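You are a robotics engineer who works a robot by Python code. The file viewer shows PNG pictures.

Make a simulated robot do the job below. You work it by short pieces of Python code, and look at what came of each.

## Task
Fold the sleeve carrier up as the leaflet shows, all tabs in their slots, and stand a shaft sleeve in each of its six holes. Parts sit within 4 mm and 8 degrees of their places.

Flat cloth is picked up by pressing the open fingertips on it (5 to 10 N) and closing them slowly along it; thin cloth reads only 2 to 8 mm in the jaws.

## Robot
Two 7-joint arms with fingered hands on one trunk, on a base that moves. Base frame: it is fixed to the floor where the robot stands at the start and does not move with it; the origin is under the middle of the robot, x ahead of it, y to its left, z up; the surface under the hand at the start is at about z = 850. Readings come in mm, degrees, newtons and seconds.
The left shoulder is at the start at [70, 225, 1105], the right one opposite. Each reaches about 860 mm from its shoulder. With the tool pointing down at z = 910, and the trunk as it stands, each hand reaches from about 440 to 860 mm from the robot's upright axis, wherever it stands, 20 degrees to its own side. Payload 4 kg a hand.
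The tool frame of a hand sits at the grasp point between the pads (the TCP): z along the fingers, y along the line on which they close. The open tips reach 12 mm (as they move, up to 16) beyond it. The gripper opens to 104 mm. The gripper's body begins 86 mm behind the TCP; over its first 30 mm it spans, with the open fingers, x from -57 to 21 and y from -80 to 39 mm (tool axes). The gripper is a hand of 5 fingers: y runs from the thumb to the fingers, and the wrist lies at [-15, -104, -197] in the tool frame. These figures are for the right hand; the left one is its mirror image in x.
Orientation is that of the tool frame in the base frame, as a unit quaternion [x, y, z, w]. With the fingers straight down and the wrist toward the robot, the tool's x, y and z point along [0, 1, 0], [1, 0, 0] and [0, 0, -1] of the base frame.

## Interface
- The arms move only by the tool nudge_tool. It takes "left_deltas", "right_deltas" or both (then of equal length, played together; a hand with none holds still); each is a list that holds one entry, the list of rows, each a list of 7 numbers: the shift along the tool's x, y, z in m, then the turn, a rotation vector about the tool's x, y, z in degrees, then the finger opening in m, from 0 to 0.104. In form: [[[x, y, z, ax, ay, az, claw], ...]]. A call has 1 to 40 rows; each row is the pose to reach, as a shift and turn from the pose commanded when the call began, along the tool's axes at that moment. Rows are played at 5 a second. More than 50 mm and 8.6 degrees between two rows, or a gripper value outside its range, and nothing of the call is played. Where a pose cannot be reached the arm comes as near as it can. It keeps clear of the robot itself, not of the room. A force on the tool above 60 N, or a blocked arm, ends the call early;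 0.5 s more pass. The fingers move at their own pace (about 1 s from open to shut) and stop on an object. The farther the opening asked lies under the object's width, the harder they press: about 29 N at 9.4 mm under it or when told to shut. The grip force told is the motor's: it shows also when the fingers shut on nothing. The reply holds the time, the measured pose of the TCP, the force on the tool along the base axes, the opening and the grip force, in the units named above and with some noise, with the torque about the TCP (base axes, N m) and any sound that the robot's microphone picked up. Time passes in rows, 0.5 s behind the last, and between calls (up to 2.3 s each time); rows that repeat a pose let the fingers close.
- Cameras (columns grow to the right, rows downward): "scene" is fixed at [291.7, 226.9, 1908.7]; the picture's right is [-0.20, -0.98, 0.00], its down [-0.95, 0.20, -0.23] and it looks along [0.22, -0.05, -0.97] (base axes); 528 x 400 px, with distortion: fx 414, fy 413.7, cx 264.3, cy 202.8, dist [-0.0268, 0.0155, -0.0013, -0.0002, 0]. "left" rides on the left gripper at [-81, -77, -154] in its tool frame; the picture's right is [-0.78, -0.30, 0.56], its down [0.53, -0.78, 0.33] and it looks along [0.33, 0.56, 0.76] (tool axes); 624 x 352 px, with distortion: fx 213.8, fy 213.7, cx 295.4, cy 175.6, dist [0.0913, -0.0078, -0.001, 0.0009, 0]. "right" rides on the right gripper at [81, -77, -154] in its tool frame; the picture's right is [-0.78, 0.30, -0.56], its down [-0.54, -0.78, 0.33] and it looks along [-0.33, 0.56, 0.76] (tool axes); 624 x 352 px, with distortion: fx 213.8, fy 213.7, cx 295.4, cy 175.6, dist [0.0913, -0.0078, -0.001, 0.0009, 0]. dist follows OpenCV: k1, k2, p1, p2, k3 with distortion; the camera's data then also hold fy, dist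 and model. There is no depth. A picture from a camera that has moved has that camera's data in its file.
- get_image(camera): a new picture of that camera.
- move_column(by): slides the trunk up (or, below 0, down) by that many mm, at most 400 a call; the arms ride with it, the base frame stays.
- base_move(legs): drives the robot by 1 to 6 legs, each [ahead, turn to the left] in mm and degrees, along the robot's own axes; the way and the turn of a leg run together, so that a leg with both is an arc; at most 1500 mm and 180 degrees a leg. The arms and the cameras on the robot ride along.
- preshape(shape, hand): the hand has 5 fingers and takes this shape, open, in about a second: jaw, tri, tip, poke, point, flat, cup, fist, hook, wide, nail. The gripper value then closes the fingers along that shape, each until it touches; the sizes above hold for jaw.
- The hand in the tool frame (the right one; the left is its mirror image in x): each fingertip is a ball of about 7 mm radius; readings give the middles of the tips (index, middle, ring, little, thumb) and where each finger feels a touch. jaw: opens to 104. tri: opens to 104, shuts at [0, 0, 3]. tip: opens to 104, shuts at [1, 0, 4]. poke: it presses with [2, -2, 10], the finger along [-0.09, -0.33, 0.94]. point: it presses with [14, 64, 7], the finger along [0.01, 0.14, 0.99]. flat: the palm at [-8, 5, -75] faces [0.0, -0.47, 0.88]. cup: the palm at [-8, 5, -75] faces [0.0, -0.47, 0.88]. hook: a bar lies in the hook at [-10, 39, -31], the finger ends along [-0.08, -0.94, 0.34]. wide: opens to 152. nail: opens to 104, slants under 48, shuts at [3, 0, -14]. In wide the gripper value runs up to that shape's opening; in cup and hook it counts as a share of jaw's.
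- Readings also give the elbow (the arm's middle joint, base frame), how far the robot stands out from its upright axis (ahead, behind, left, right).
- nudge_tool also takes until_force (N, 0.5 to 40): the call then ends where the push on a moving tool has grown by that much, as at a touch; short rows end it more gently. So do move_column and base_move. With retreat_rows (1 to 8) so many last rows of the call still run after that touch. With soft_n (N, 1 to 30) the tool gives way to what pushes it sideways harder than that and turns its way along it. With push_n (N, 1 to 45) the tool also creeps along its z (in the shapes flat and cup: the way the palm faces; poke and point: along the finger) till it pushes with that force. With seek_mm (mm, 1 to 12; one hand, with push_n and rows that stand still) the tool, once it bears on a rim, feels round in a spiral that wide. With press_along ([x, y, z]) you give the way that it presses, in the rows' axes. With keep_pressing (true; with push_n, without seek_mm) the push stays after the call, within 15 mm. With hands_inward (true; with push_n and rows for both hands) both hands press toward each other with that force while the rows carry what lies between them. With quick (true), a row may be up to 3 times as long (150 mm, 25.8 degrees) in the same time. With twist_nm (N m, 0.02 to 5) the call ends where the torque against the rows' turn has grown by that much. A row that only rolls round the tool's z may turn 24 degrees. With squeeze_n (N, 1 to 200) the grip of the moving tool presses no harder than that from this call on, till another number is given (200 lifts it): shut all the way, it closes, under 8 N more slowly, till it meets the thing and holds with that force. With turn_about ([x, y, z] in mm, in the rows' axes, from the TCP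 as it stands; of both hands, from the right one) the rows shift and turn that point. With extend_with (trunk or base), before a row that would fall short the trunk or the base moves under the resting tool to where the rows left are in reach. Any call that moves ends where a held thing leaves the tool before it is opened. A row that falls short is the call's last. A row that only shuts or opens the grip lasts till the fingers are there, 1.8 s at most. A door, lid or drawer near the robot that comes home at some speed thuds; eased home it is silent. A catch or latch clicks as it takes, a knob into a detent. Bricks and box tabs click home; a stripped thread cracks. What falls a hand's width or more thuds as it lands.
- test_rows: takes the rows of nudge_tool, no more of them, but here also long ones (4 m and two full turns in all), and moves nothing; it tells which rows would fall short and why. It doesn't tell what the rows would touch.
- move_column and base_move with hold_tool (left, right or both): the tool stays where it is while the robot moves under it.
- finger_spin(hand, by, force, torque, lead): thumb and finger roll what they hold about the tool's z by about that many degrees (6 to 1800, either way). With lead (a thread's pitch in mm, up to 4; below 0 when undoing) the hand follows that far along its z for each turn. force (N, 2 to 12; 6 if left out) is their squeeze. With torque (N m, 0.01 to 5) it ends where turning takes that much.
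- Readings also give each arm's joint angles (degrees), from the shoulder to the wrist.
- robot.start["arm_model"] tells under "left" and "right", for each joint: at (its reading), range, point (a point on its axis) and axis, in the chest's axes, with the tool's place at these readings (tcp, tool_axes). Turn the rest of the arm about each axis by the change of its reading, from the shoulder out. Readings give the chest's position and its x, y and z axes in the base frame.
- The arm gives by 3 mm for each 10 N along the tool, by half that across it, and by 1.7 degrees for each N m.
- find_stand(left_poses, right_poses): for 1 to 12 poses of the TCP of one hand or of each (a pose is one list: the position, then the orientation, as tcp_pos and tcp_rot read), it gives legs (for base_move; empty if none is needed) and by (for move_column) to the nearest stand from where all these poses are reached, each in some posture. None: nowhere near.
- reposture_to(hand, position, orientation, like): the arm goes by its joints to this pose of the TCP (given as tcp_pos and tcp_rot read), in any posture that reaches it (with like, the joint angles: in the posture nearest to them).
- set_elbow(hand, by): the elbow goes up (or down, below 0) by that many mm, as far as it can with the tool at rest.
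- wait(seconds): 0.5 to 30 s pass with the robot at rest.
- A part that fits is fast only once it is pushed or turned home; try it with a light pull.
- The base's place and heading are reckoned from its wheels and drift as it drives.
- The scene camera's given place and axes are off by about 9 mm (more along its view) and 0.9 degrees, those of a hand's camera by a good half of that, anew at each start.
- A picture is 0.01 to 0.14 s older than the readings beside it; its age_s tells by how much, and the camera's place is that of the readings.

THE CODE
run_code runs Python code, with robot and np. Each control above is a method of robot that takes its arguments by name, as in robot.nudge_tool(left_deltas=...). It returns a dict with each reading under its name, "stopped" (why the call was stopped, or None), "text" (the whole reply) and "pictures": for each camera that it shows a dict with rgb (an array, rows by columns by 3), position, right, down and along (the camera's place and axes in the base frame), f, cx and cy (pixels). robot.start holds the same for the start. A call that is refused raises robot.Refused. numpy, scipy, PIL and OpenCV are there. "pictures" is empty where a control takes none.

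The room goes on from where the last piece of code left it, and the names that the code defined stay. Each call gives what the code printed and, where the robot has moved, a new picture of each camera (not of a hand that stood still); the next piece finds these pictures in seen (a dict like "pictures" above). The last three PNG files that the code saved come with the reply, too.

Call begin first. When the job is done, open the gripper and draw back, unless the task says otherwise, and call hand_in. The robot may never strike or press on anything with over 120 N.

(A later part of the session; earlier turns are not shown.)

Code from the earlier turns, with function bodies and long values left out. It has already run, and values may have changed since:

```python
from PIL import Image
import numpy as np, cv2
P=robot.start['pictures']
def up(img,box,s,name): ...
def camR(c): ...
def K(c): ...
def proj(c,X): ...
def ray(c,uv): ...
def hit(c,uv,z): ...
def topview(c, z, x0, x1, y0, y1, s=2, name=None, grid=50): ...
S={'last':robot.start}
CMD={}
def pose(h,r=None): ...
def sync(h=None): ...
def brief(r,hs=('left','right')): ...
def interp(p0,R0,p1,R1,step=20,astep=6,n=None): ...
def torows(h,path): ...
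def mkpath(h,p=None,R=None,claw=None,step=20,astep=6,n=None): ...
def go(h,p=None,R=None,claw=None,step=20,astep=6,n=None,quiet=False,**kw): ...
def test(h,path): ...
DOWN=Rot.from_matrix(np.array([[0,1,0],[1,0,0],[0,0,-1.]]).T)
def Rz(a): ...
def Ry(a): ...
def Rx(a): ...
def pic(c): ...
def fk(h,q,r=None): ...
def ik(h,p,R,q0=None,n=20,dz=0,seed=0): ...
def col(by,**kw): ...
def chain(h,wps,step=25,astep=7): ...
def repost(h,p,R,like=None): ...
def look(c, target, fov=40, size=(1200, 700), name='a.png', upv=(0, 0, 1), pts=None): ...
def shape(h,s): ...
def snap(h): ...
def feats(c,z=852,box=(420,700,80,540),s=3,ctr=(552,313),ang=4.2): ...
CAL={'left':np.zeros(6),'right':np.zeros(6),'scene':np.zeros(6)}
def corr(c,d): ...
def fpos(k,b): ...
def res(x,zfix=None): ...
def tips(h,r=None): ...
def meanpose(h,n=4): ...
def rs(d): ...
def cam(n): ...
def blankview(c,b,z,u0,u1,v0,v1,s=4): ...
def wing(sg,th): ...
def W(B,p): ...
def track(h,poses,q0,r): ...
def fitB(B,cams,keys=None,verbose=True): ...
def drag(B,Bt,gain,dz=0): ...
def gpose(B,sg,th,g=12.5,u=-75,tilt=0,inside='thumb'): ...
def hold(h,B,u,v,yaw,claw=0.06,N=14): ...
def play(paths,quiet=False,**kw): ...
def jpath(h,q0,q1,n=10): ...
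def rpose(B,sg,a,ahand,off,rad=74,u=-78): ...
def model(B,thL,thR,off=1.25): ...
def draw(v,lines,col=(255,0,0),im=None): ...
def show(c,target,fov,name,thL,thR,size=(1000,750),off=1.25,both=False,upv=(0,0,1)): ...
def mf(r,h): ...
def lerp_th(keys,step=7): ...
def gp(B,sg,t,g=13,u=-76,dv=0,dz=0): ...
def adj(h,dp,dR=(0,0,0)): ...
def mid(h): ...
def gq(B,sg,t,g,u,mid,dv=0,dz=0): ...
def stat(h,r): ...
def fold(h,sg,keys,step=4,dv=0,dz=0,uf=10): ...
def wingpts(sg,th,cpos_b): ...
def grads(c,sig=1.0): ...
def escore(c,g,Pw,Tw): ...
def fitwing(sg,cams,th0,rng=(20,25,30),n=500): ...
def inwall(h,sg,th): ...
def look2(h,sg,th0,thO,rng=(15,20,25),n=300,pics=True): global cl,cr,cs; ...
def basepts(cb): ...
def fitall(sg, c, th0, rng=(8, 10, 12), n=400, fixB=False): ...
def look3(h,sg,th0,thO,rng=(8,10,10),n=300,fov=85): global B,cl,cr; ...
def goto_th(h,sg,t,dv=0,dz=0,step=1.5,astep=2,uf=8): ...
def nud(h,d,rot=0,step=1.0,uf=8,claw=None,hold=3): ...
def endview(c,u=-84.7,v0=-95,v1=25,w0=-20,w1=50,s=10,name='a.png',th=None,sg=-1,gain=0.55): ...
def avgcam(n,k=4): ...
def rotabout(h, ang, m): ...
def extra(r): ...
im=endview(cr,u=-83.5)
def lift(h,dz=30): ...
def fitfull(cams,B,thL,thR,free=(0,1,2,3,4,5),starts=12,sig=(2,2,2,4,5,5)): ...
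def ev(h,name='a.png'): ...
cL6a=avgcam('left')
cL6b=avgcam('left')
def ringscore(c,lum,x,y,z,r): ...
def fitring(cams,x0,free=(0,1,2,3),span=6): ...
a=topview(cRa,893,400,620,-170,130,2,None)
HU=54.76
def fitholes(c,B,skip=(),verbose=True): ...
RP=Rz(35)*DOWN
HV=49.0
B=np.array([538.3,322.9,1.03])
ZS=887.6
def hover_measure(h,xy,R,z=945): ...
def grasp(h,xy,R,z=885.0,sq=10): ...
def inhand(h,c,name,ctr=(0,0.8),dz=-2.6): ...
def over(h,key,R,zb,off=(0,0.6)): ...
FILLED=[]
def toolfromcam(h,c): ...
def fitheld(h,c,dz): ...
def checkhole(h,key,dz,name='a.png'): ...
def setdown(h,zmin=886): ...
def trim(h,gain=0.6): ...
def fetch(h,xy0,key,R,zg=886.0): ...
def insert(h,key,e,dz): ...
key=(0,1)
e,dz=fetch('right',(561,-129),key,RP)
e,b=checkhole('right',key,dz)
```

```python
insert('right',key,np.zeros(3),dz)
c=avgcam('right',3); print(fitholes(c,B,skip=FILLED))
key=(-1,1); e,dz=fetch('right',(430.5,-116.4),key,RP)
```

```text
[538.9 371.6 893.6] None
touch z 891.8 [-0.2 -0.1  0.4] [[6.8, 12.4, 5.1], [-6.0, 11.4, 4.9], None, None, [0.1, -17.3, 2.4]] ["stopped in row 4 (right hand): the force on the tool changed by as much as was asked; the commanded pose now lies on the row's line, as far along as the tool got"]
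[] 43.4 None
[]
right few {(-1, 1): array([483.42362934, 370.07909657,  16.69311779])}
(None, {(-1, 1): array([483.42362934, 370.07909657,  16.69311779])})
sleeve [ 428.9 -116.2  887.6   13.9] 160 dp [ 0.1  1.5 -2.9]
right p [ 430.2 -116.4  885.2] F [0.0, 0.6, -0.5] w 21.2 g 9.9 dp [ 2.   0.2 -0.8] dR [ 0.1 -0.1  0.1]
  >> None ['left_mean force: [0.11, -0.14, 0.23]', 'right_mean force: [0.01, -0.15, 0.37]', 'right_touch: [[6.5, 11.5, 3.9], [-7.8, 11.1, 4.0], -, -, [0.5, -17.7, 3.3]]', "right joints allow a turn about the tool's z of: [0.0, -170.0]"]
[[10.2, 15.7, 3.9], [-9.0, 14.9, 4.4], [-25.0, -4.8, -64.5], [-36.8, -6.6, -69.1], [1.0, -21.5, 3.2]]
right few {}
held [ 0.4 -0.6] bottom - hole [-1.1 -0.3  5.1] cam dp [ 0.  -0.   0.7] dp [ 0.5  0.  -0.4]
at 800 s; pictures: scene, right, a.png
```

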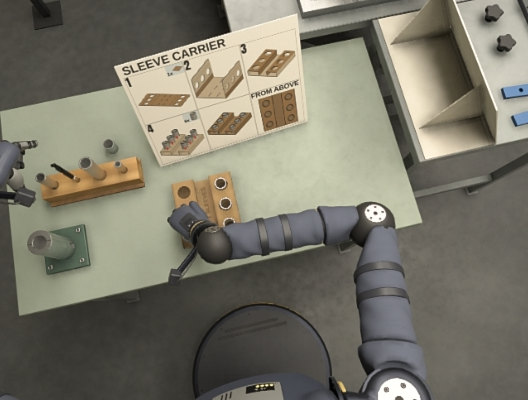

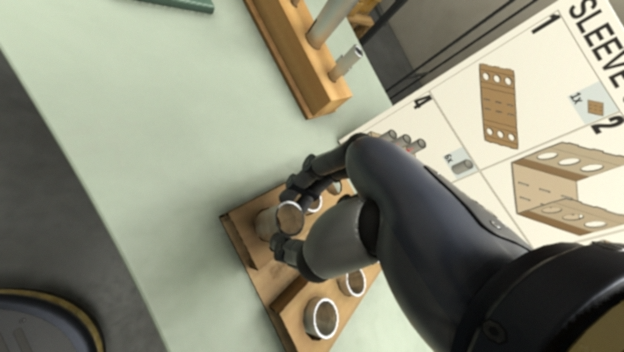

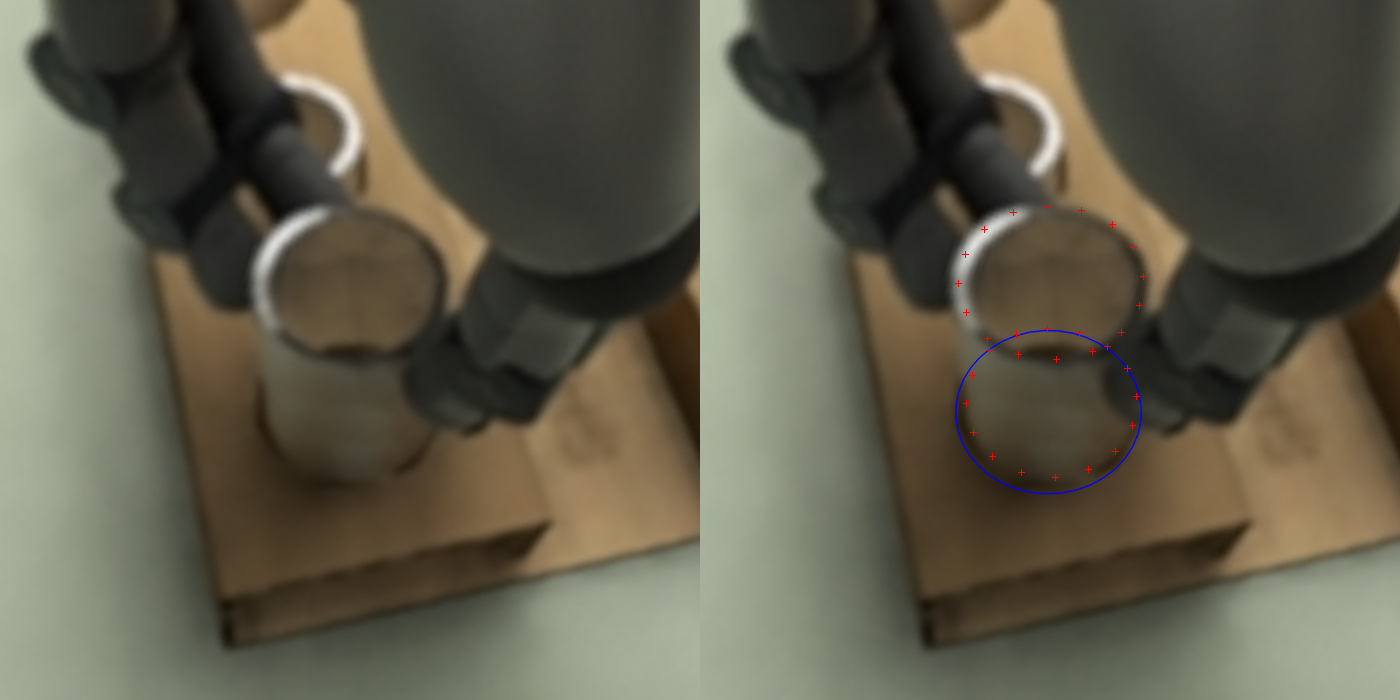

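```python
go('right',CMD['right'][0]+[1.8,0.2,0],quiet=True)
e,b=checkhole('right',key,dz)
```

```text
right few {}
held [ 0.3 -0.5] bottom - hole [1.4 0.2 3.9] cam dp [ 0.6  0.3 -0.4] dp [ 0.6 -1.2 -0.8]
at 805 s; pictures: scene, a.png
```

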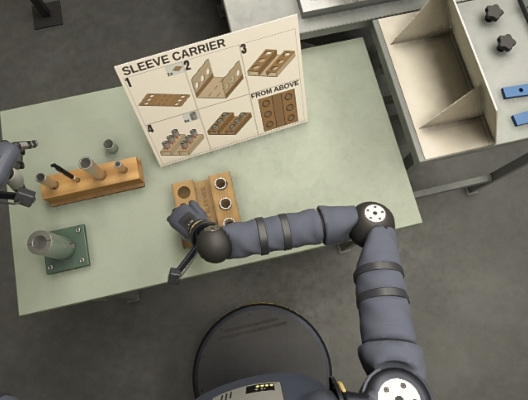

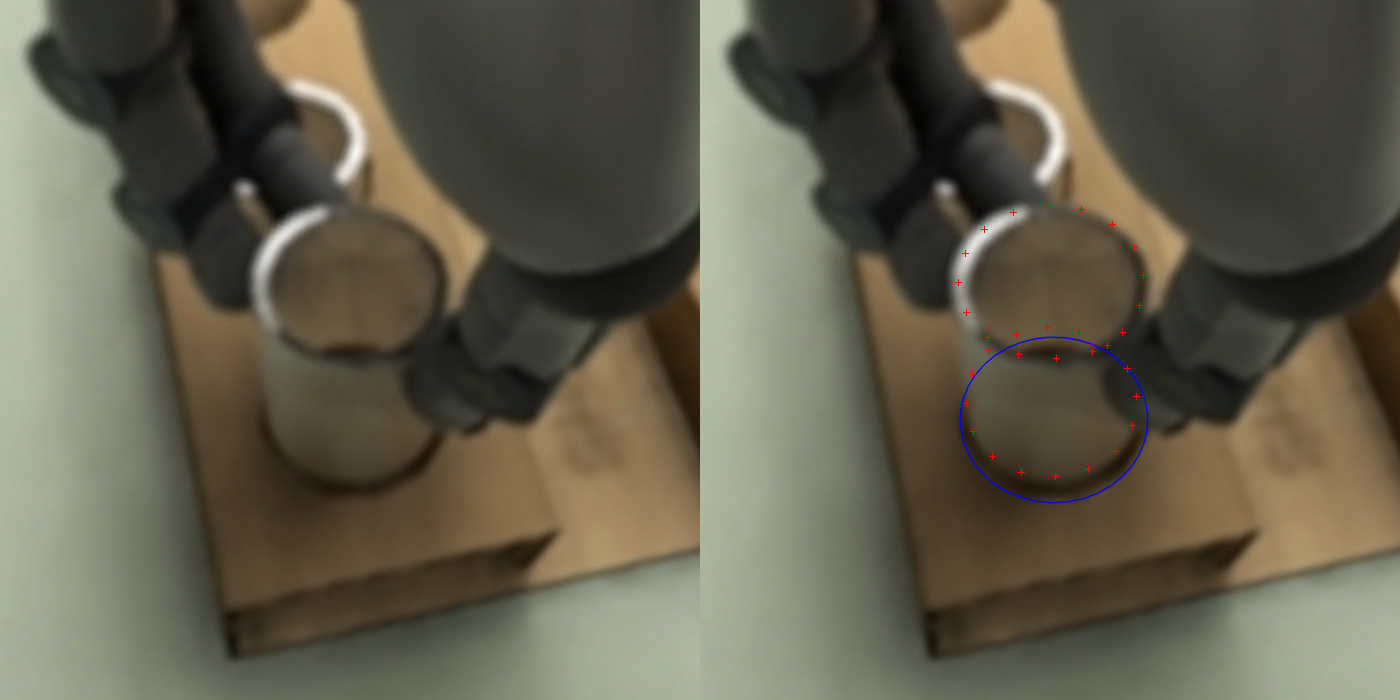

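```python
insert('right',key,np.zeros(3),dz)
r=play({'right':chain('right',[([480,330,1000],None),([470,60,1050],Rz(15)*DOWN)])},quiet=True)
def tri(obs):
    A=np.zeros((3,3));b=np.zeros(3)
    for c,uv in obs:
        d=ray(c,uv); M=np.eye(3)-np.outer(d,d); A+=M; b+=M@c['position']
    X_=np.linalg.solve(A,b); return X_.round(0),[np.linalg.norm(proj(c,X_)-uv).round(1) for c,uv in obs]
cs=avgcam('scene',4)
print('big',tri([(cL6a,(495.5,242)),(cL6b,(374.5,182.5)),(cs,(85.5,162.5))]))
print('small',tri([(cL6a,(551,209.5)),(cL6b,(422.5,167.5)),(cs,(117.5,163.5))]))
print('drill',tri([(cL6a,(427,274)),(cL6b,(326,206)),(cs,(52.5,165))]))
print('left',tri([(cL6a,(392,304)),(cL6b,(315.5,241)),(cs,(40.5,177))]))
print('leaflet corner',tri([(cL6b,(376,4)),(cs,(114.5,66))]),hit(cs,(161,166),851))
c0=corr(P['left'],CAL['left'])
up(cs['rgb'],(20,120,260,260),5,'a.png')
```

```text
[484.6 371.3 893.5] None
touch z 891.6 [-0.6  0.4  0.7] [[6.5, 11.7, 3.9], [-7.3, 11.9, 4.3], None, None, [1.6, -16.6, 3.7]] ["stopped in row 5 (right hand): the force on the tool changed by as much as was asked; the commanded pose now lies on the row's line, as far along as the tool got"]
[] 42.7 None
[]
big (array([675., 570., 995.]), [np.float64(2.6), np.float64(0.3), np.float64(0.8)])
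small (array([677., 510., 947.]), [np.float64(0.7), np.float64(0.5), np.float64(0.3)])
drill (array([ 677.,  634., 1021.]), [np.float64(0.5), np.float64(0.7), np.float64(0.5)])
left (array([674., 689., 970.]), [np.float64(0.4), np.float64(0.6), np.float64(0.5)])
leaflet corner (array([ 832.,  434., 1091.]), [np.float64(12.0), np.float64(7.4)]) [684.42029595 423.90544118 851.        ]
at 824 s; pictures: scene, right, a.png
```

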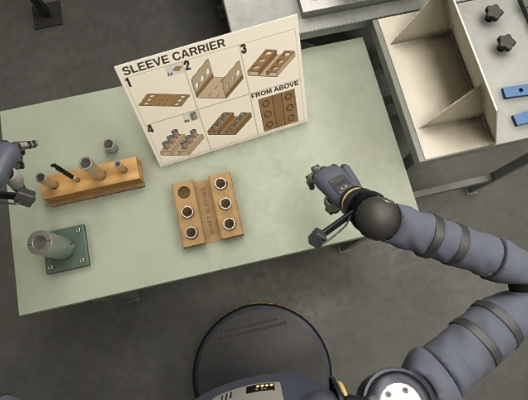

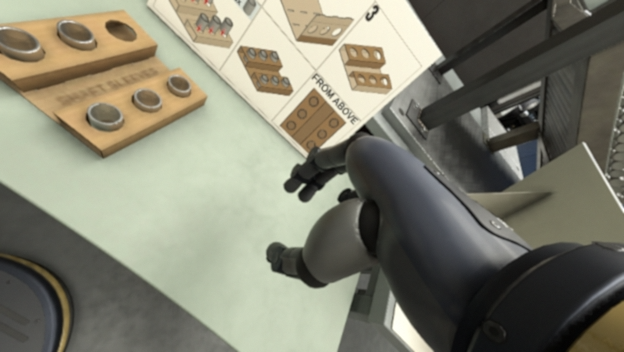

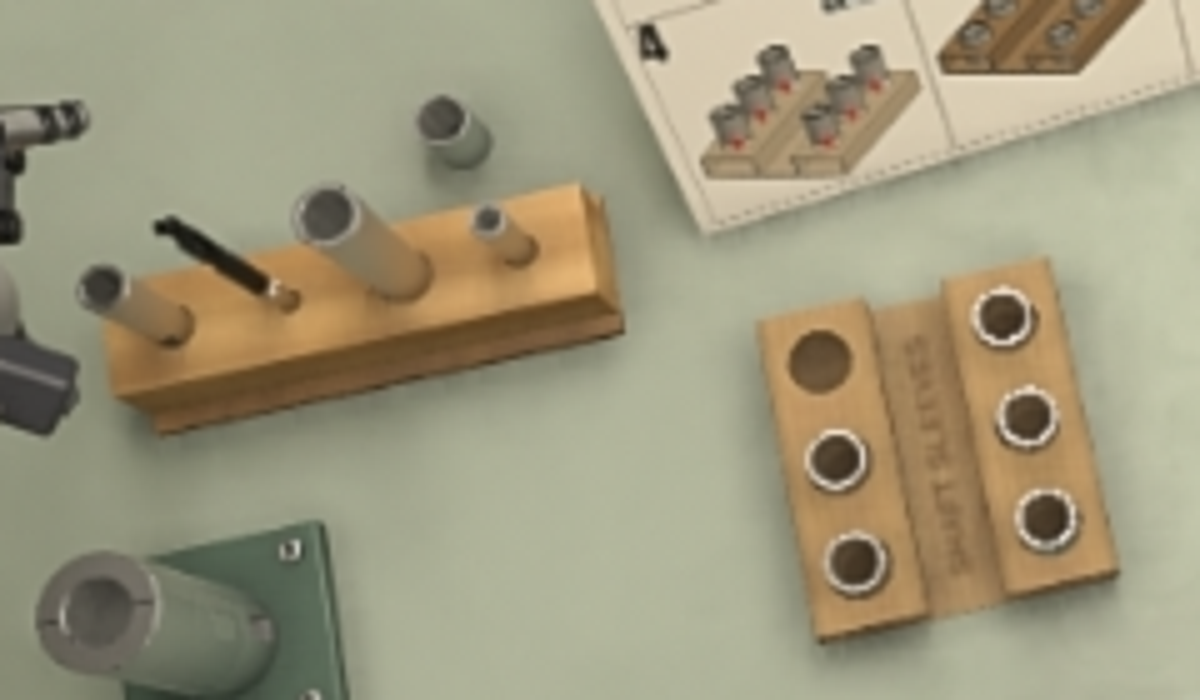

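```python
SPH=[]
for x in (-12,15,46):
    for y,z in ((-62,-110),(-35,-100),(0,-100),(25,-92)): SPH.append((x,y,z,18))
for x,y,z,rr in [(-8,-55,-80,20),(-5,-52,-55,15),(0,-48,-25,12),(0,-34,3,10),(-8,34,3,10),(9,34,3,10),(-10,48,-20,11),(9,48,-20,11),(-12,58,-45,12),(9,58,-45,12),(28,35,-40,12),(45,30,-50,12),(40,0,-50,14),(15,-55,-130,40),(15,-71,-153,44),(15,-104,-197,48),(-82,-80,-160,28),(-55,-85,-165,15),(-30,-85,-165,15),(-85,-100,-190,10),(-50,-110,-200,10)]: SPH.append((x,y,z,rr))
SPH=np.array(SPH,float)
OBS=[(675,570,17,996),(677,510,10,948),(677,634,7,1022),(674,689,13,971),(520,700,30,975)]
def clear(p,R,extra_=None):
    Pw=p+R.apply(SPH[:,:3]); rad=SPH[:,3]
    if extra_ is not None: Pw=np.vstack([Pw,extra_[:,:3]]); rad=np.r_[rad,extra_[:,3]]
    ds=[]
    for x,y,r_,top in OBS:
        dh=np.maximum(np.hypot(Pw[:,0]-x,Pw[:,1]-y)-r_,0); dv=np.maximum(Pw[:,2]-top,0); ds.append((np.hypot(dh,dv)-rad).min())
    lo=np.array([638,476,850]);hi=np.array([712,740,908]); ds.append((np.linalg.norm(np.maximum(np.maximum(lo-Pw,Pw-hi),0),axis=1)-rad).min())
    L=np.array([[684,424,851]])+np.linspace(0,1,20)[:,None]*np.array([140,12,280]); ds.append((np.linalg.norm(Pw[:,None]-L[None],axis=2)-rad[:,None]).min())
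    return np.array(ds)
p6=np.array([762.5,546,884.])
sh=np.array([83,516,1100.])
for tilt in (0,10,20,30):
    for yaw in (-30,-45,-60,-75,-90,-105,-120):
        R=Rz(yaw)*DOWN*Ry(-tilt)
        d=clear(p6,R); wr=p6+R.apply([15,-104,-197])
        print(tilt,yaw,'min',d.min().round(),d.round(),'wrist',wr.round(),'dist',np.linalg.norm(wr-sh).round())
```

```text
0 -30 min -7.0 [ -7.  38.   2.  65. 138.  -3.  80.] wrist [ 680.  611. 1081.] dist 605.0
0 -45 min 2.0 [  2.  52.   5.  62. 146.   5.  75.] wrist [ 700.  630. 1081.] dist 627.0
0 -60 min 15.0 [ 17.  61.  17.  65. 139.  15.  68.] wrist [ 723.  644. 1081.] dist 653.0
0 -75 min 8.0 [ 23.  58.   8.  73. 131.  26.  58.] wrist [ 750.  650. 1081.] dist 681.0
0 -90 min -6.0 [ 34.  52.  -6.  61. 134.  30.  53.] wrist [ 778.  650. 1081.] dist 708.0
0 -105 min 3.0 [ 44.  39.   3.  56. 148.  17.  55.] wrist [ 804.  643. 1081.] dist 732.0
0 -120 min 7.0 [ 41.  25.  28.  62. 170.   7.  54.] wrist [ 827.  629. 1081.] dist 753.0
10 -30 min -2.0 [  5.  52.  -2.  51. 138.  -1.  95.] wrist [ 697.  640. 1075.] dist 627.0
10 -45 min 8.0 [ 19.  65.  15.  56. 157.   8.  88.] wrist [ 724.  654. 1075.] dist 656.0
10 -60 min 18.0 [ 32.  74.  23.  69. 153.  18.  75.] wrist [ 753.  661. 1075.] dist 686.0
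10 -75 min 12.0 [ 37.  66.  12.  81. 154.  30.  63.] wrist [ 783.  659. 1075.] dist 715.0
10 -90 min 15.0 [ 49.  57.  15.  76. 163.  32.  56.] wrist [ 811.  650. 1075.] dist 741.0
10 -105 min 21.0 [ 61.  46.  31.  79. 180.  21.  54.] wrist [ 837.  634. 1075.] dist 763.0
10 -120 min 10.0 [ 53.  32.  52.  90. 200.  10.  52.] wrist [ 857.  612. 1075.] dist 780.0
20 -30 min 1.0 [ 17.  56.   6.  39. 140.   1. 110.] wrist [ 713.  669. 1064.] dist 649.0
20 -45 min 11.0 [ 32.  65.  30.  54. 167.  11.  96.] wrist [ 747.  677. 1064.] dist 684.0
20 -60 min 22.0 [ 43.  74.  24.  75. 169.  22.  82.] wrist [ 781.  677. 1064.] dist 717.0
20 -75 min 28.0 [ 51.  66.  28.  88. 178.  31.  69.] wrist [ 814.  668. 1064.] dist 748.0
20 -90 min 32.0 [ 60.  57.  42.  92. 192.  32.  59.] wrist [ 844.  650. 1064.] dist 774.0
20 -105 min 23.0 [ 62.  49.  60. 103. 210.  23.  54.] wrist [ 868.  625. 1064.] dist 794.0
20 -120 min 13.0 [ 53.  38.  79. 117. 230.  13.  52.] wrist [ 885.  595. 1064.] dist 807.0
30 -30 min 3.0 [ 24.  56.  22.  31. 144.   3. 112.] wrist [ 728.  695. 1047.] dist 672.0
30 -45 min 13.0 [ 35.  64.  27.  56. 175.  13. 104.] wrist [ 768.  698. 1047.] dist 711.0
30 -60 min 22.0 [ 42.  73.  36.  84. 186.  22.  90.] wrist [ 807.  692. 1047.] dist 747.0
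30 -75 min 30.0 [ 51.  66.  51.  99. 202.  30.  76.] wrist [ 843.  675. 1047.] dist 779.0
30 -90 min 32.0 [ 60.  57.  69. 111. 220.  32.  64.] wrist [ 874.  650. 1047.] dist 804.0
30 -105 min 24.0 [ 62.  49.  88. 123. 238.  24.  55.] wrist [ 897.  618. 1047.] dist 822.0
30 -120 min 16.0 [ 53.  42. 100. 131. 242.  16.  53.] wrist [ 911.  580. 1047.] dist 832.0
at 824 s; pictures: none, as the robot has not moved
```

```python
go('left',[600,620,1130],quiet=True)
r=robot.base_move(legs=[[75,0]]); S['last']=r; sync(); brief(r); print(r['robot x, y, heading'],r['chest position'])
shape('left','tri')
R6=Rz(-62)*DOWN
path=chain('left',[([762.5,546,1100],R6,0.05),([762.5,546,1000],None)],step=15)
test('left',path+chain('left',[([762.5,546,884],R6,0.05)],step=400,astep=100))
r=play({'left':path}); print(r['left_joint angles'],r['left_elbow'],r['chest position'])
trim('left')
c=avgcam('left',3); x,s=fitring([c],(762.5,546,ZS,13.9),free=(0,1),span=6); print(x,s)
b,o=fitholes(c,B,skip=FILLED)
look(c,[720,560,900],80,(1000,750),'a.png',upv=(1,0,0),pts=[[x[0],x[1],ZS],[675,570,995],[677,510,947],[677,634,1021]]);
```

```text
left p [ 672.1  622.1 1133.4] F [-0.3, 0.3, 0.6] w 96.1 g 0.1 dp [0. 0. 0.] dR [0. 0. 0.]
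right p [ 546.4   61.  1050.4] F [-0.3, -0.8, 0.7] w 42.7 g 0.0 dp [0. 0. 0.] dR [0. 0. 0.]
[85.8, 291.3, 1.0] [83.4, 291.1, 1222.1]
left tri 94.4 [[-8.4, 57.4, 3.0], [9.3, 53.9, 4.2], [25.1, -7.0, -54.1], [36.4, -8.4, -62.0], [0.4, -58.8, 1.7]]
every row is in reach
left fingertips at the last pose, as now bent (base frame): [[782.0, 493.0, 879.0], [798.0, 499.0, 878.0], [782.0, 565.0, 937.0], [791.0, 571.0, 944.0], [735.0, 599.0, 880.0]]
left p [762.8 546.1 998.4] F [0.0, -0.4, -0.2] w 48.7 g 0.0 dp [ 0.3  0.1 -1.6] dR [ 0.3  0.2 -0.2]
  >> None ["left joints allow a turn about the tool's z of: [20.0, -170.0]"]
[73.7, 33.5, -56.6, 52.5, 92.5, -76.4, -51.3] [424.1, 690.2, 1152.5] [84.3, 290.5, 1220.3]
[763.29822955 545.46504442 887.6         13.9       ] 153.24655151367188
left few {(1, 1): array([593.42019073, 372.1148538 ,  16.66229735])}
at 835 s; pictures: scene, right, left, a.png
```

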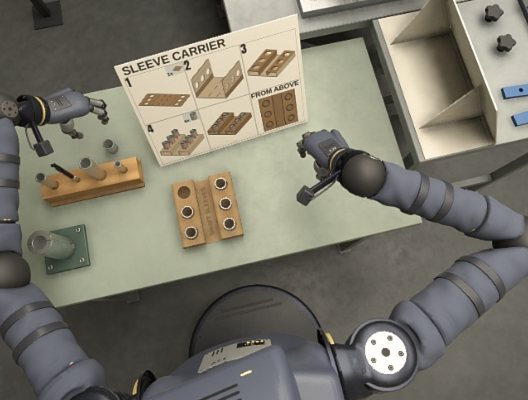

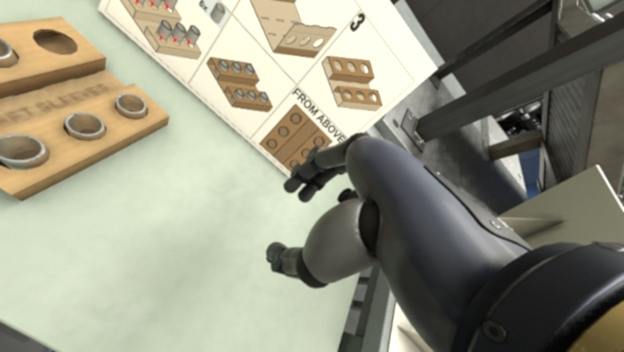

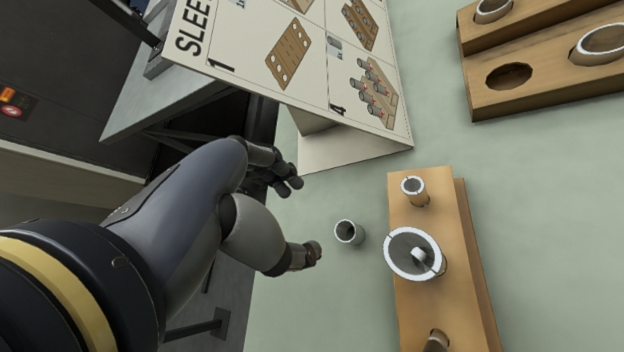

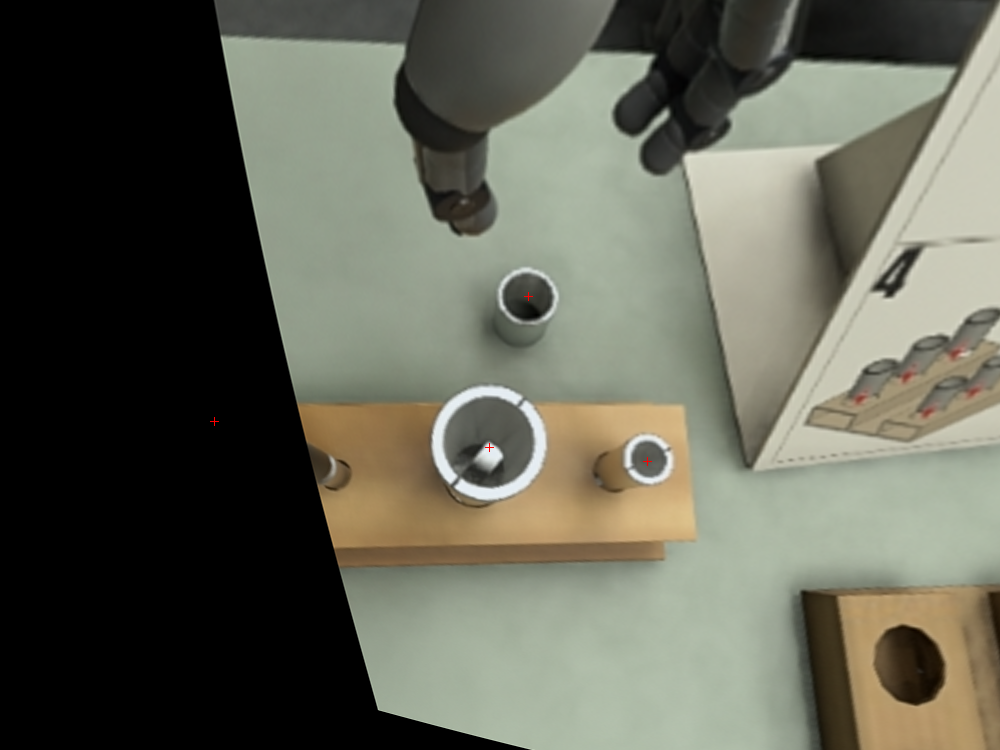

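```python
r=robot.set_elbow(hand='left',by=70); S['last']=r; print(r['left_elbow'],r['left_joint angles']); brief(r,('left',))
xy=x[:2]
pg=np.array([xy[0],xy[1],886.0])-R6.apply([0,0.0,0])
r=go('left',pg+[0,0,30],step=6,until_force=2.5); print(r['left_elbow'])
_,_,pts=fk('left',r['left_joint angles']); arm=np.c_[np.linspace(pts[3],pts[5],12)-np.linspace(0,30,12)[:,None]*[0,0,1],np.full(12,48)]
print(clear(pg,R6,arm).round())
cr=cam('right'); cs=cam('scene')
up(cs['rgb'],(0,90,200,260),5,'a.png')
```

```text
[422.7, 703.3, 1221.9] [90.3, 36.9, -96.3, 52.7, 123.8, -62.1, -56.3]
left p [762.6 546.1 998.8] F [-0.6, -0.3, -0.5] w 48.7 g 0.1 dp [-0.2 -0.3 -0.2] dR [ 0.2 -0.  -0.1]
left p [764.5 546.1 914.4] F [-1.2, 0.5, 0.3] w 48.7 g 0.0 dp [ 1.2  0.6 -1.6] dR [0.1 0.1 0. ]
  >> None ["left joints allow a turn about the tool's z of: [20.0, -30.0]"]
[429.4, 690.7, 1179.4]
[ 19.  63.  20.  67. 110.  17.  66.]
at 841 s; pictures: scene, left, a.png
```

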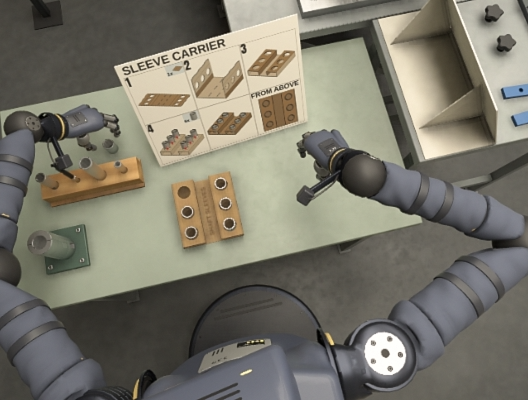

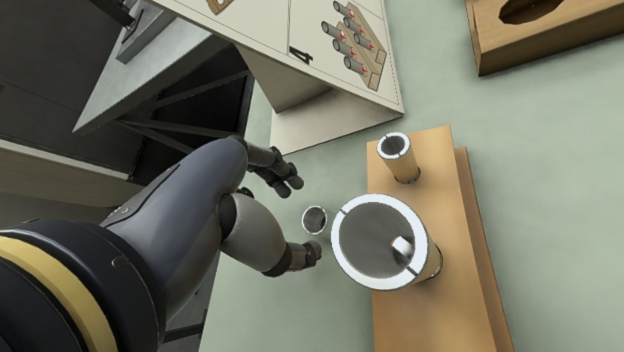

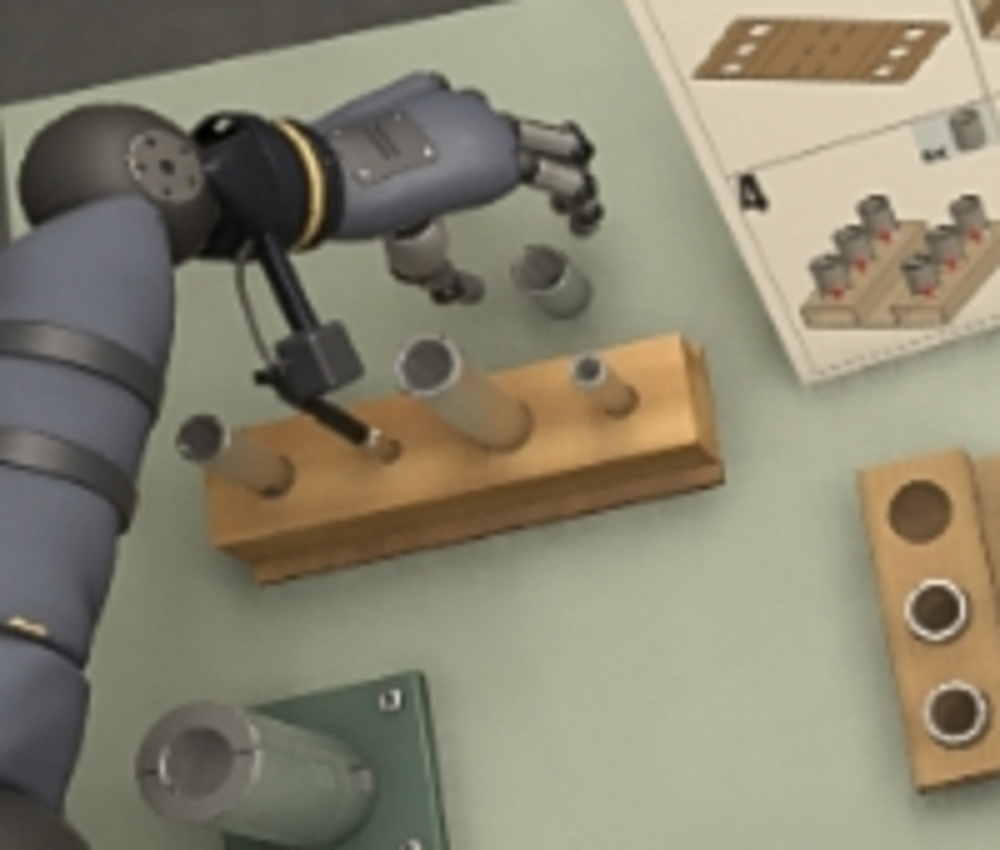

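```python
trim('left',0.6)
r=go('left',pg,step=3,until_force=2.5); assert not r['stopped']
r=play({'left':[(pg,R6,0.0)]*3},squeeze_n=10,quiet=True)
r=play({'left':[(pg,R6,0.0)]*3},squeeze_n=10); print(r['left_fingertips'])
r=go('left',pg+[0,0,40],step=5,until_force=4); assert not r['stopped']
r=go('left',pg+[0,0,190],step=12); print(r['left_elbow'])
c=avgcam('left',3); inhand('left',c,'a.png',ctr=(0,0),dz=-1.6);
```

```text
left p [764.4 545.4 886.4] F [-0.7, -0.4, -0.3] w 48.7 g 0.1 dp [ 1.1 -0.1  0.4] dR [ 0.1  0.1 -0.1]
  >> None ["left joints allow a turn about the tool's z of: [20.0, -30.0]"]
left p [763.2 546.  885.4] F [0.0, 0.8, 0.2] w 21.6 g 7.1 dp [-0.1  0.5 -0.6] dR [0. 0. 0.]
  >> None ['left_mean force: [-0.06, 0.12, 0.44]', 'left_touch: [[-5.9, 13.8, 4.1], [6.0, 14.3, 4.7], -, -, [0.0, -14.7, 2.9]]', 'right_mean force: [-0.08, 0.26, 0.16]', "left joints allow a turn about the tool's z of: [20.0, -30.0]"]
[[-8.6, 19.5, 4.0], [8.1, 18.1, 3.5], [25.5, -5.6, -61.0], [36.0, -7.6, -66.9], [-0.3, -19.3, 2.6]]
left p [763.2 546.2 925.6] F [0.3, -0.1, -1.0] w 21.5 g 10.0 dp [-0.1  0.7 -0.4] dR [0. 0. 0.]
  >> None ['left_touch: [[-6.3, 13.9, 3.7], [6.4, 13.1, 3.4], -, -, [-0.2, -14.1, 2.2]]', "left joints allow a turn about the tool's z of: [20.0, -30.0]"]
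left p [ 762.6  546.8 1075.9] F [-0.1, 0.5, -0.3] w 21.5 g 10.3 dp [-0.7  1.3 -0.1] dR [0. 0. 0.]
  >> None ['left_touch: [[-6.2, 13.8, 3.6], [6.2, 13.0, 4.5], -, -, [0.2, -14.1, 3.7]]', "left joints allow a turn about the tool's z of: [20.0, -170.0]"]
[422.7, 700.8, 1254.7]
at 851 s; pictures: scene, left, a.png
```

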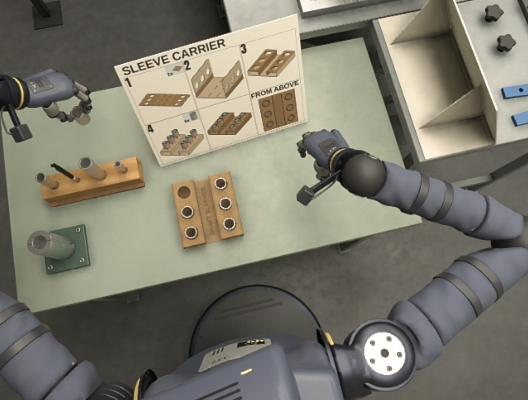

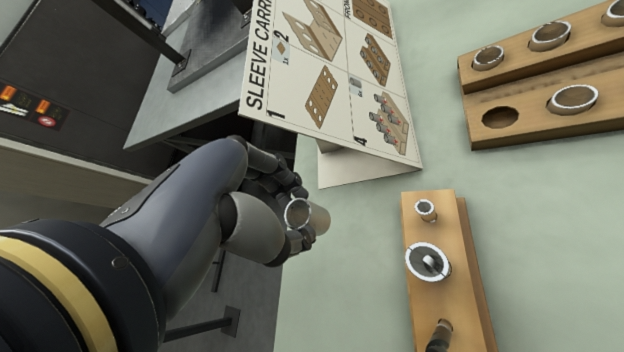

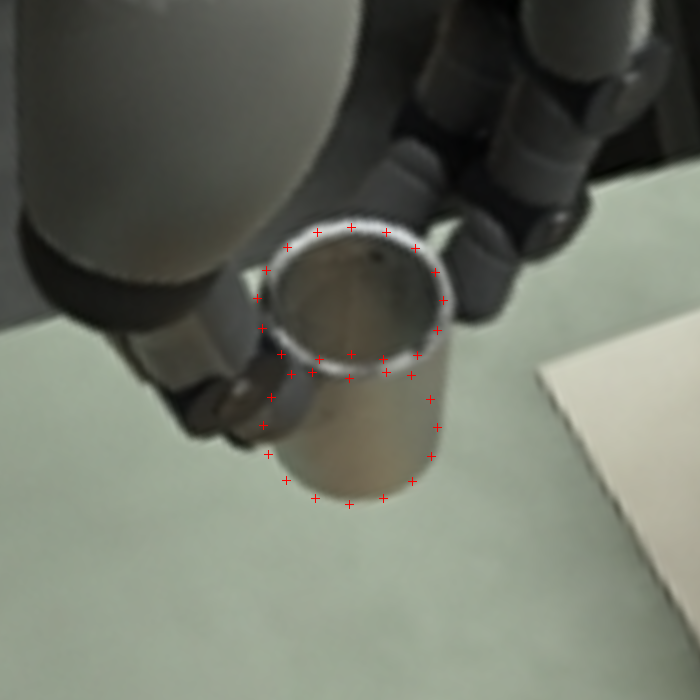

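```python
RL=Rz(-35)*DOWN; key=(1,1)
B=np.array([538.8,323.0,1.03])
p=over('left',key,RL,918.5,off=(0,0.3))
path=chain('left',[([600,520,1076],Rz(-50)*DOWN),([p[0],p[1],1000],RL),([p[0],p[1],944],None)],step=14)
test('left',path)
r=play({'left':path}); assert not r['stopped']
trim('left',0.6)
r=go('left',p,step=6,quiet=True); print(r['left_elbow'])
e,b=checkhole('left',key,-1.8)
```

```text
every row is in reach
left fingertips at the last pose, as now bent (base frame): [[603.0, 356.0, 940.0], [612.0, 370.0, 940.0], [603.0, 396.0, 1010.0], [610.0, 406.0, 1014.0], [577.0, 384.0, 941.0]]
left p [592.1 373.1 943. ] F [-0.1, 0.4, -1.9] w 22.2 g 10.0 dp [-0.3 -0.  -1. ] dR [-0.1  0.1  0. ]
  >> None ['left_touch: [[-6.1, 14.3, 4.2], [4.6, 12.5, 3.7], -, -, [0.2, -13.9, 3.7]]', "left joints allow a turn about the tool's z of: [20.0, -130.0]"]
[410.3, 717.5, 1224.0]
left few {}
held [-1.2  0.7] bottom - hole [-0.2 -1.2  5.1] cam dp [0.1 0.1 0.5] dp [-0.2 -1.3  1. ]
at 859 s; pictures: scene, left, a.png
```

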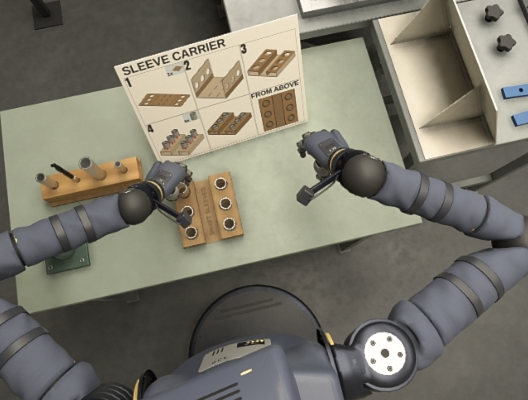

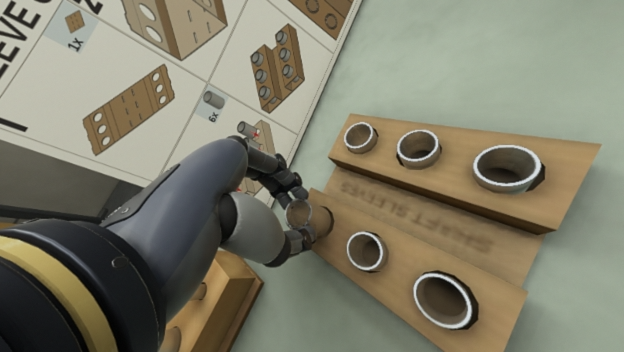

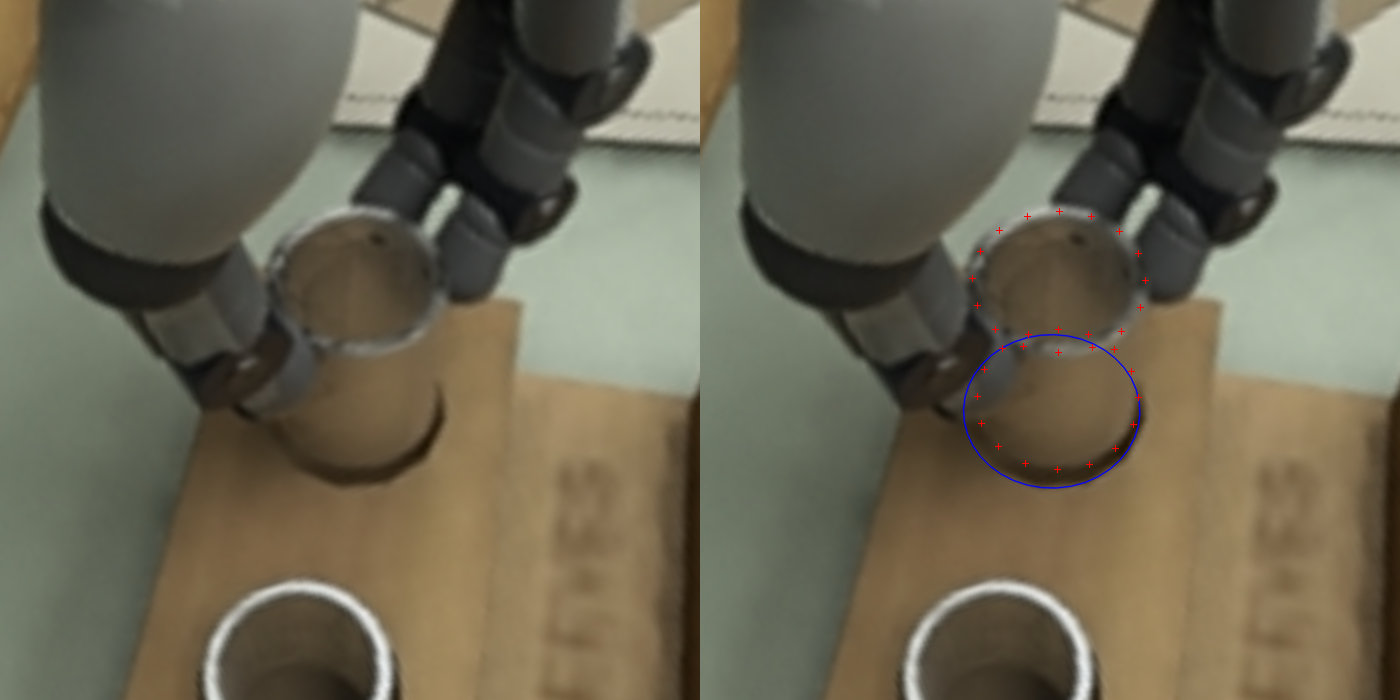

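```python
insert('left',key,np.zeros(3),-1.8)
views=[]
for p,R in [([600,420,990],Rz(-35)*DOWN),([590,450,1000],Rz(-10)*Ry(5)*DOWN),([520,450,960],Rz(-25)*Ry(-35)*DOWN)]:
    go('left',p,R,claw=0.104,quiet=True); robot.wait(seconds=0.5); views.append(avgcam('left',3))
look(views[1],W(B,[0,0,27]),55,(1000,900),'a.png',upv=(1,0,0))
look(views[2],W(B,[-20,0,15]),60,(1200,700),'b.png')
for k in FILLED:
    p0=W(B,[k[0]*HU,k[1]*HV,0]); x,s=fitring(views,(p0[0],p0[1],890,13.9),free=(0,1,2),span=3); print(k,(x[:2]-p0[:2]).round(1),x[2].round(1),round(s))
```

```text
[594.1 372.7 894.8] None
touch z 891.5 [ 0.3 -0.2  1.2] [[-6.0, 13.4, 4.0], [6.2, 12.8, 3.7], None, None, [-1.3, -16.0, 5.2]] ["stopped in row 7 (left hand): the force on the tool changed by as much as was asked; the commanded pose now lies on the row's line, as far along as the tool got"]
[] 43.7 None
[]
(1, -1) [-0.4  1.1] 889.9 152
(0, -1) [-0.1 -1. ] 889.4 165
(-1, -1) [1.4 0.7] 889.1 157
(0, 1) [-0.1 -0. ] 889.2 159
(-1, 1) [1.1 0.9] 889.0 175
(1, 1) [1.8 0.5] 889.5 148
at 877 s; pictures: scene, left, a.png, b.png
```

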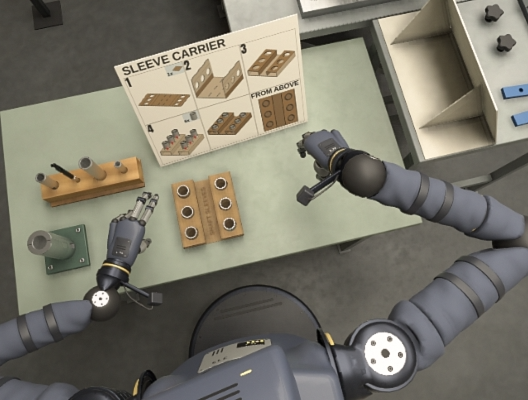

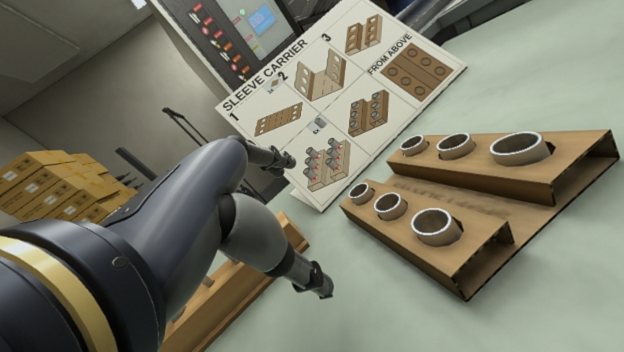

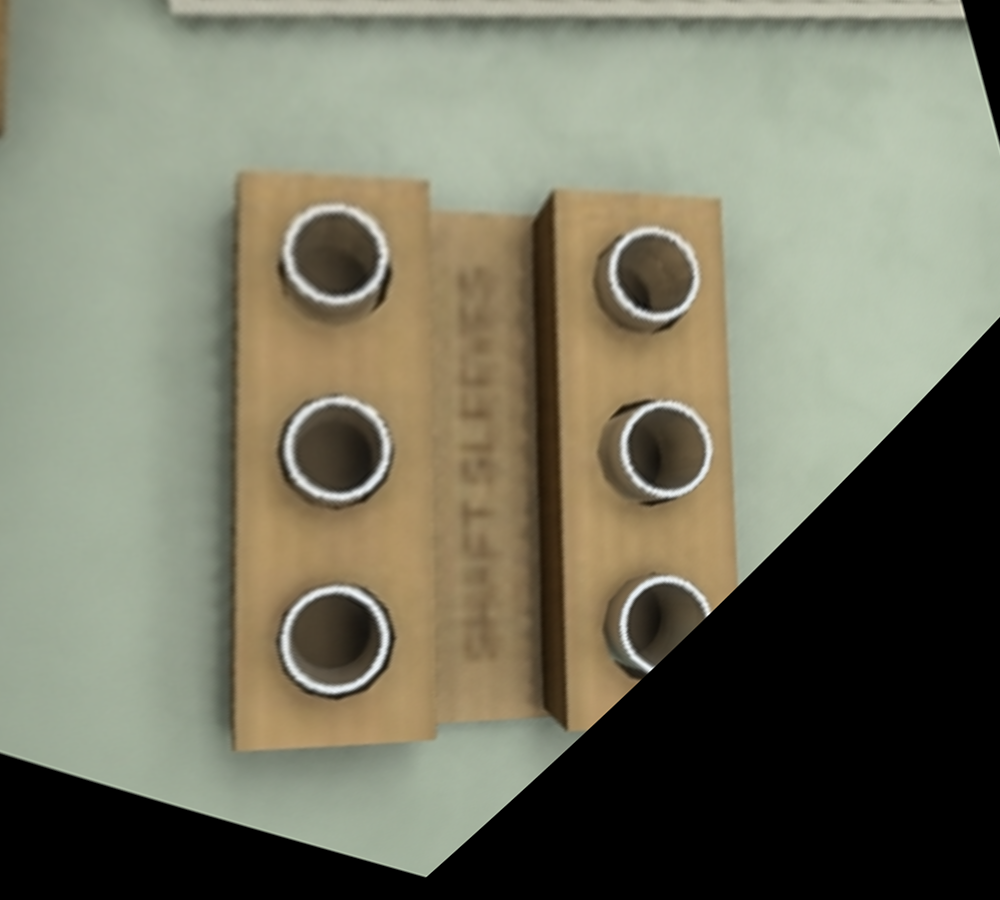

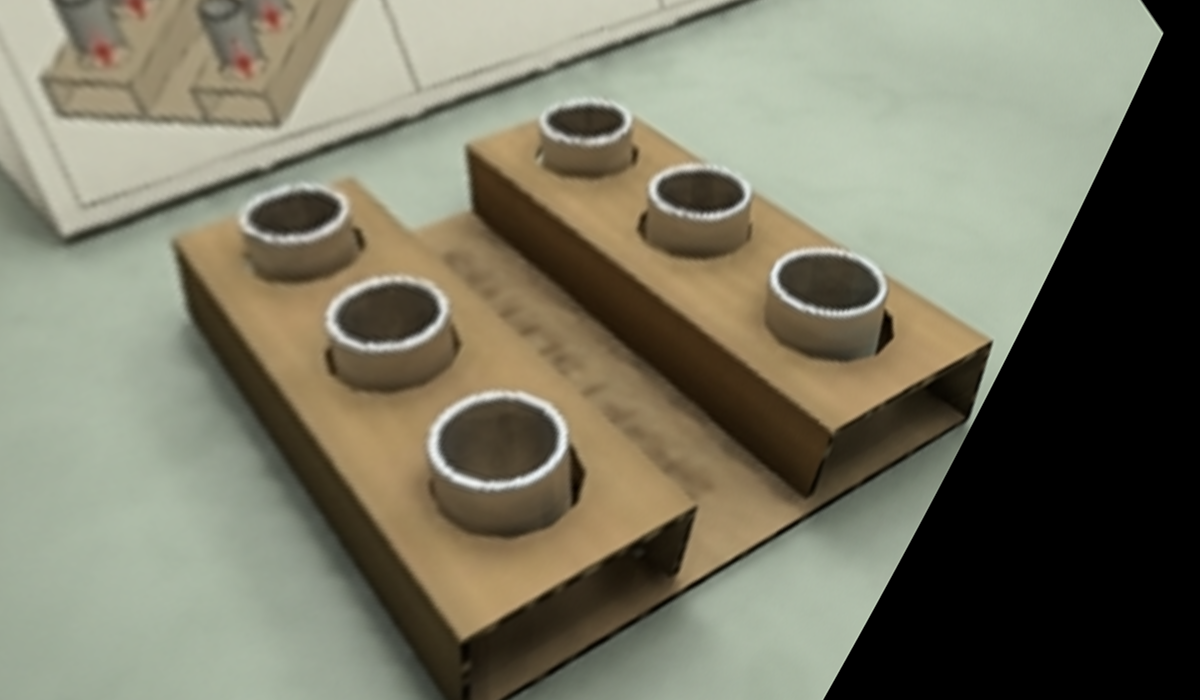

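```python
r=go('left',[520,480,1080],Rz(-15)*Ry(-15)*DOWN,claw=0.104)
r=go('right',[520,40,1080],claw=0.104)
r=robot.wait(seconds=2)
print(r['text'])
from PIL import Image
im=robot.get_image(camera='scene')['pictures']['scene']['rgb']
a=robot.start['pictures']['scene']['rgb']
both=np.hstack([a,im])
Image.fromarray(both).resize((both.shape[1]*2,both.shape[0]*2),Image.LANCZOS).save('final_cmp.png')
```

```text
left p [521.9 455.1 977.4] F [-0.6, -0.1, 0.1] w 99.1 g 0.2 dp [0. 0. 0.] dR [0. 0. 0.]
  >> None ['left hand out of reach, approached as far as the arm can: row 2 (row 2: joint 4 at its end (1 is at the shoulder); short by 17.0 mm and 3.0 degrees)', "left joints allow a turn about the tool's z of: [50.0, 0.0]"]
Traceback (most recent call last):
  File "code109", line 1, in <module>
    r=go('left',[520,480,1080],Rz(-15)*Ry(-15)*DOWN,claw=0.104)
  File "code3", line 48, in go
    return play({h:mkpath(h,p,R,claw,step,astep,n)},quiet=quiet,**kw)
  File "code32", line 16, in play
    if short: raise RuntimeError('short')
              ^^^^^^^^^^^^^^^^^^^^^^^^^^^
RuntimeError: short
at 878 s; pictures: scene, left
```

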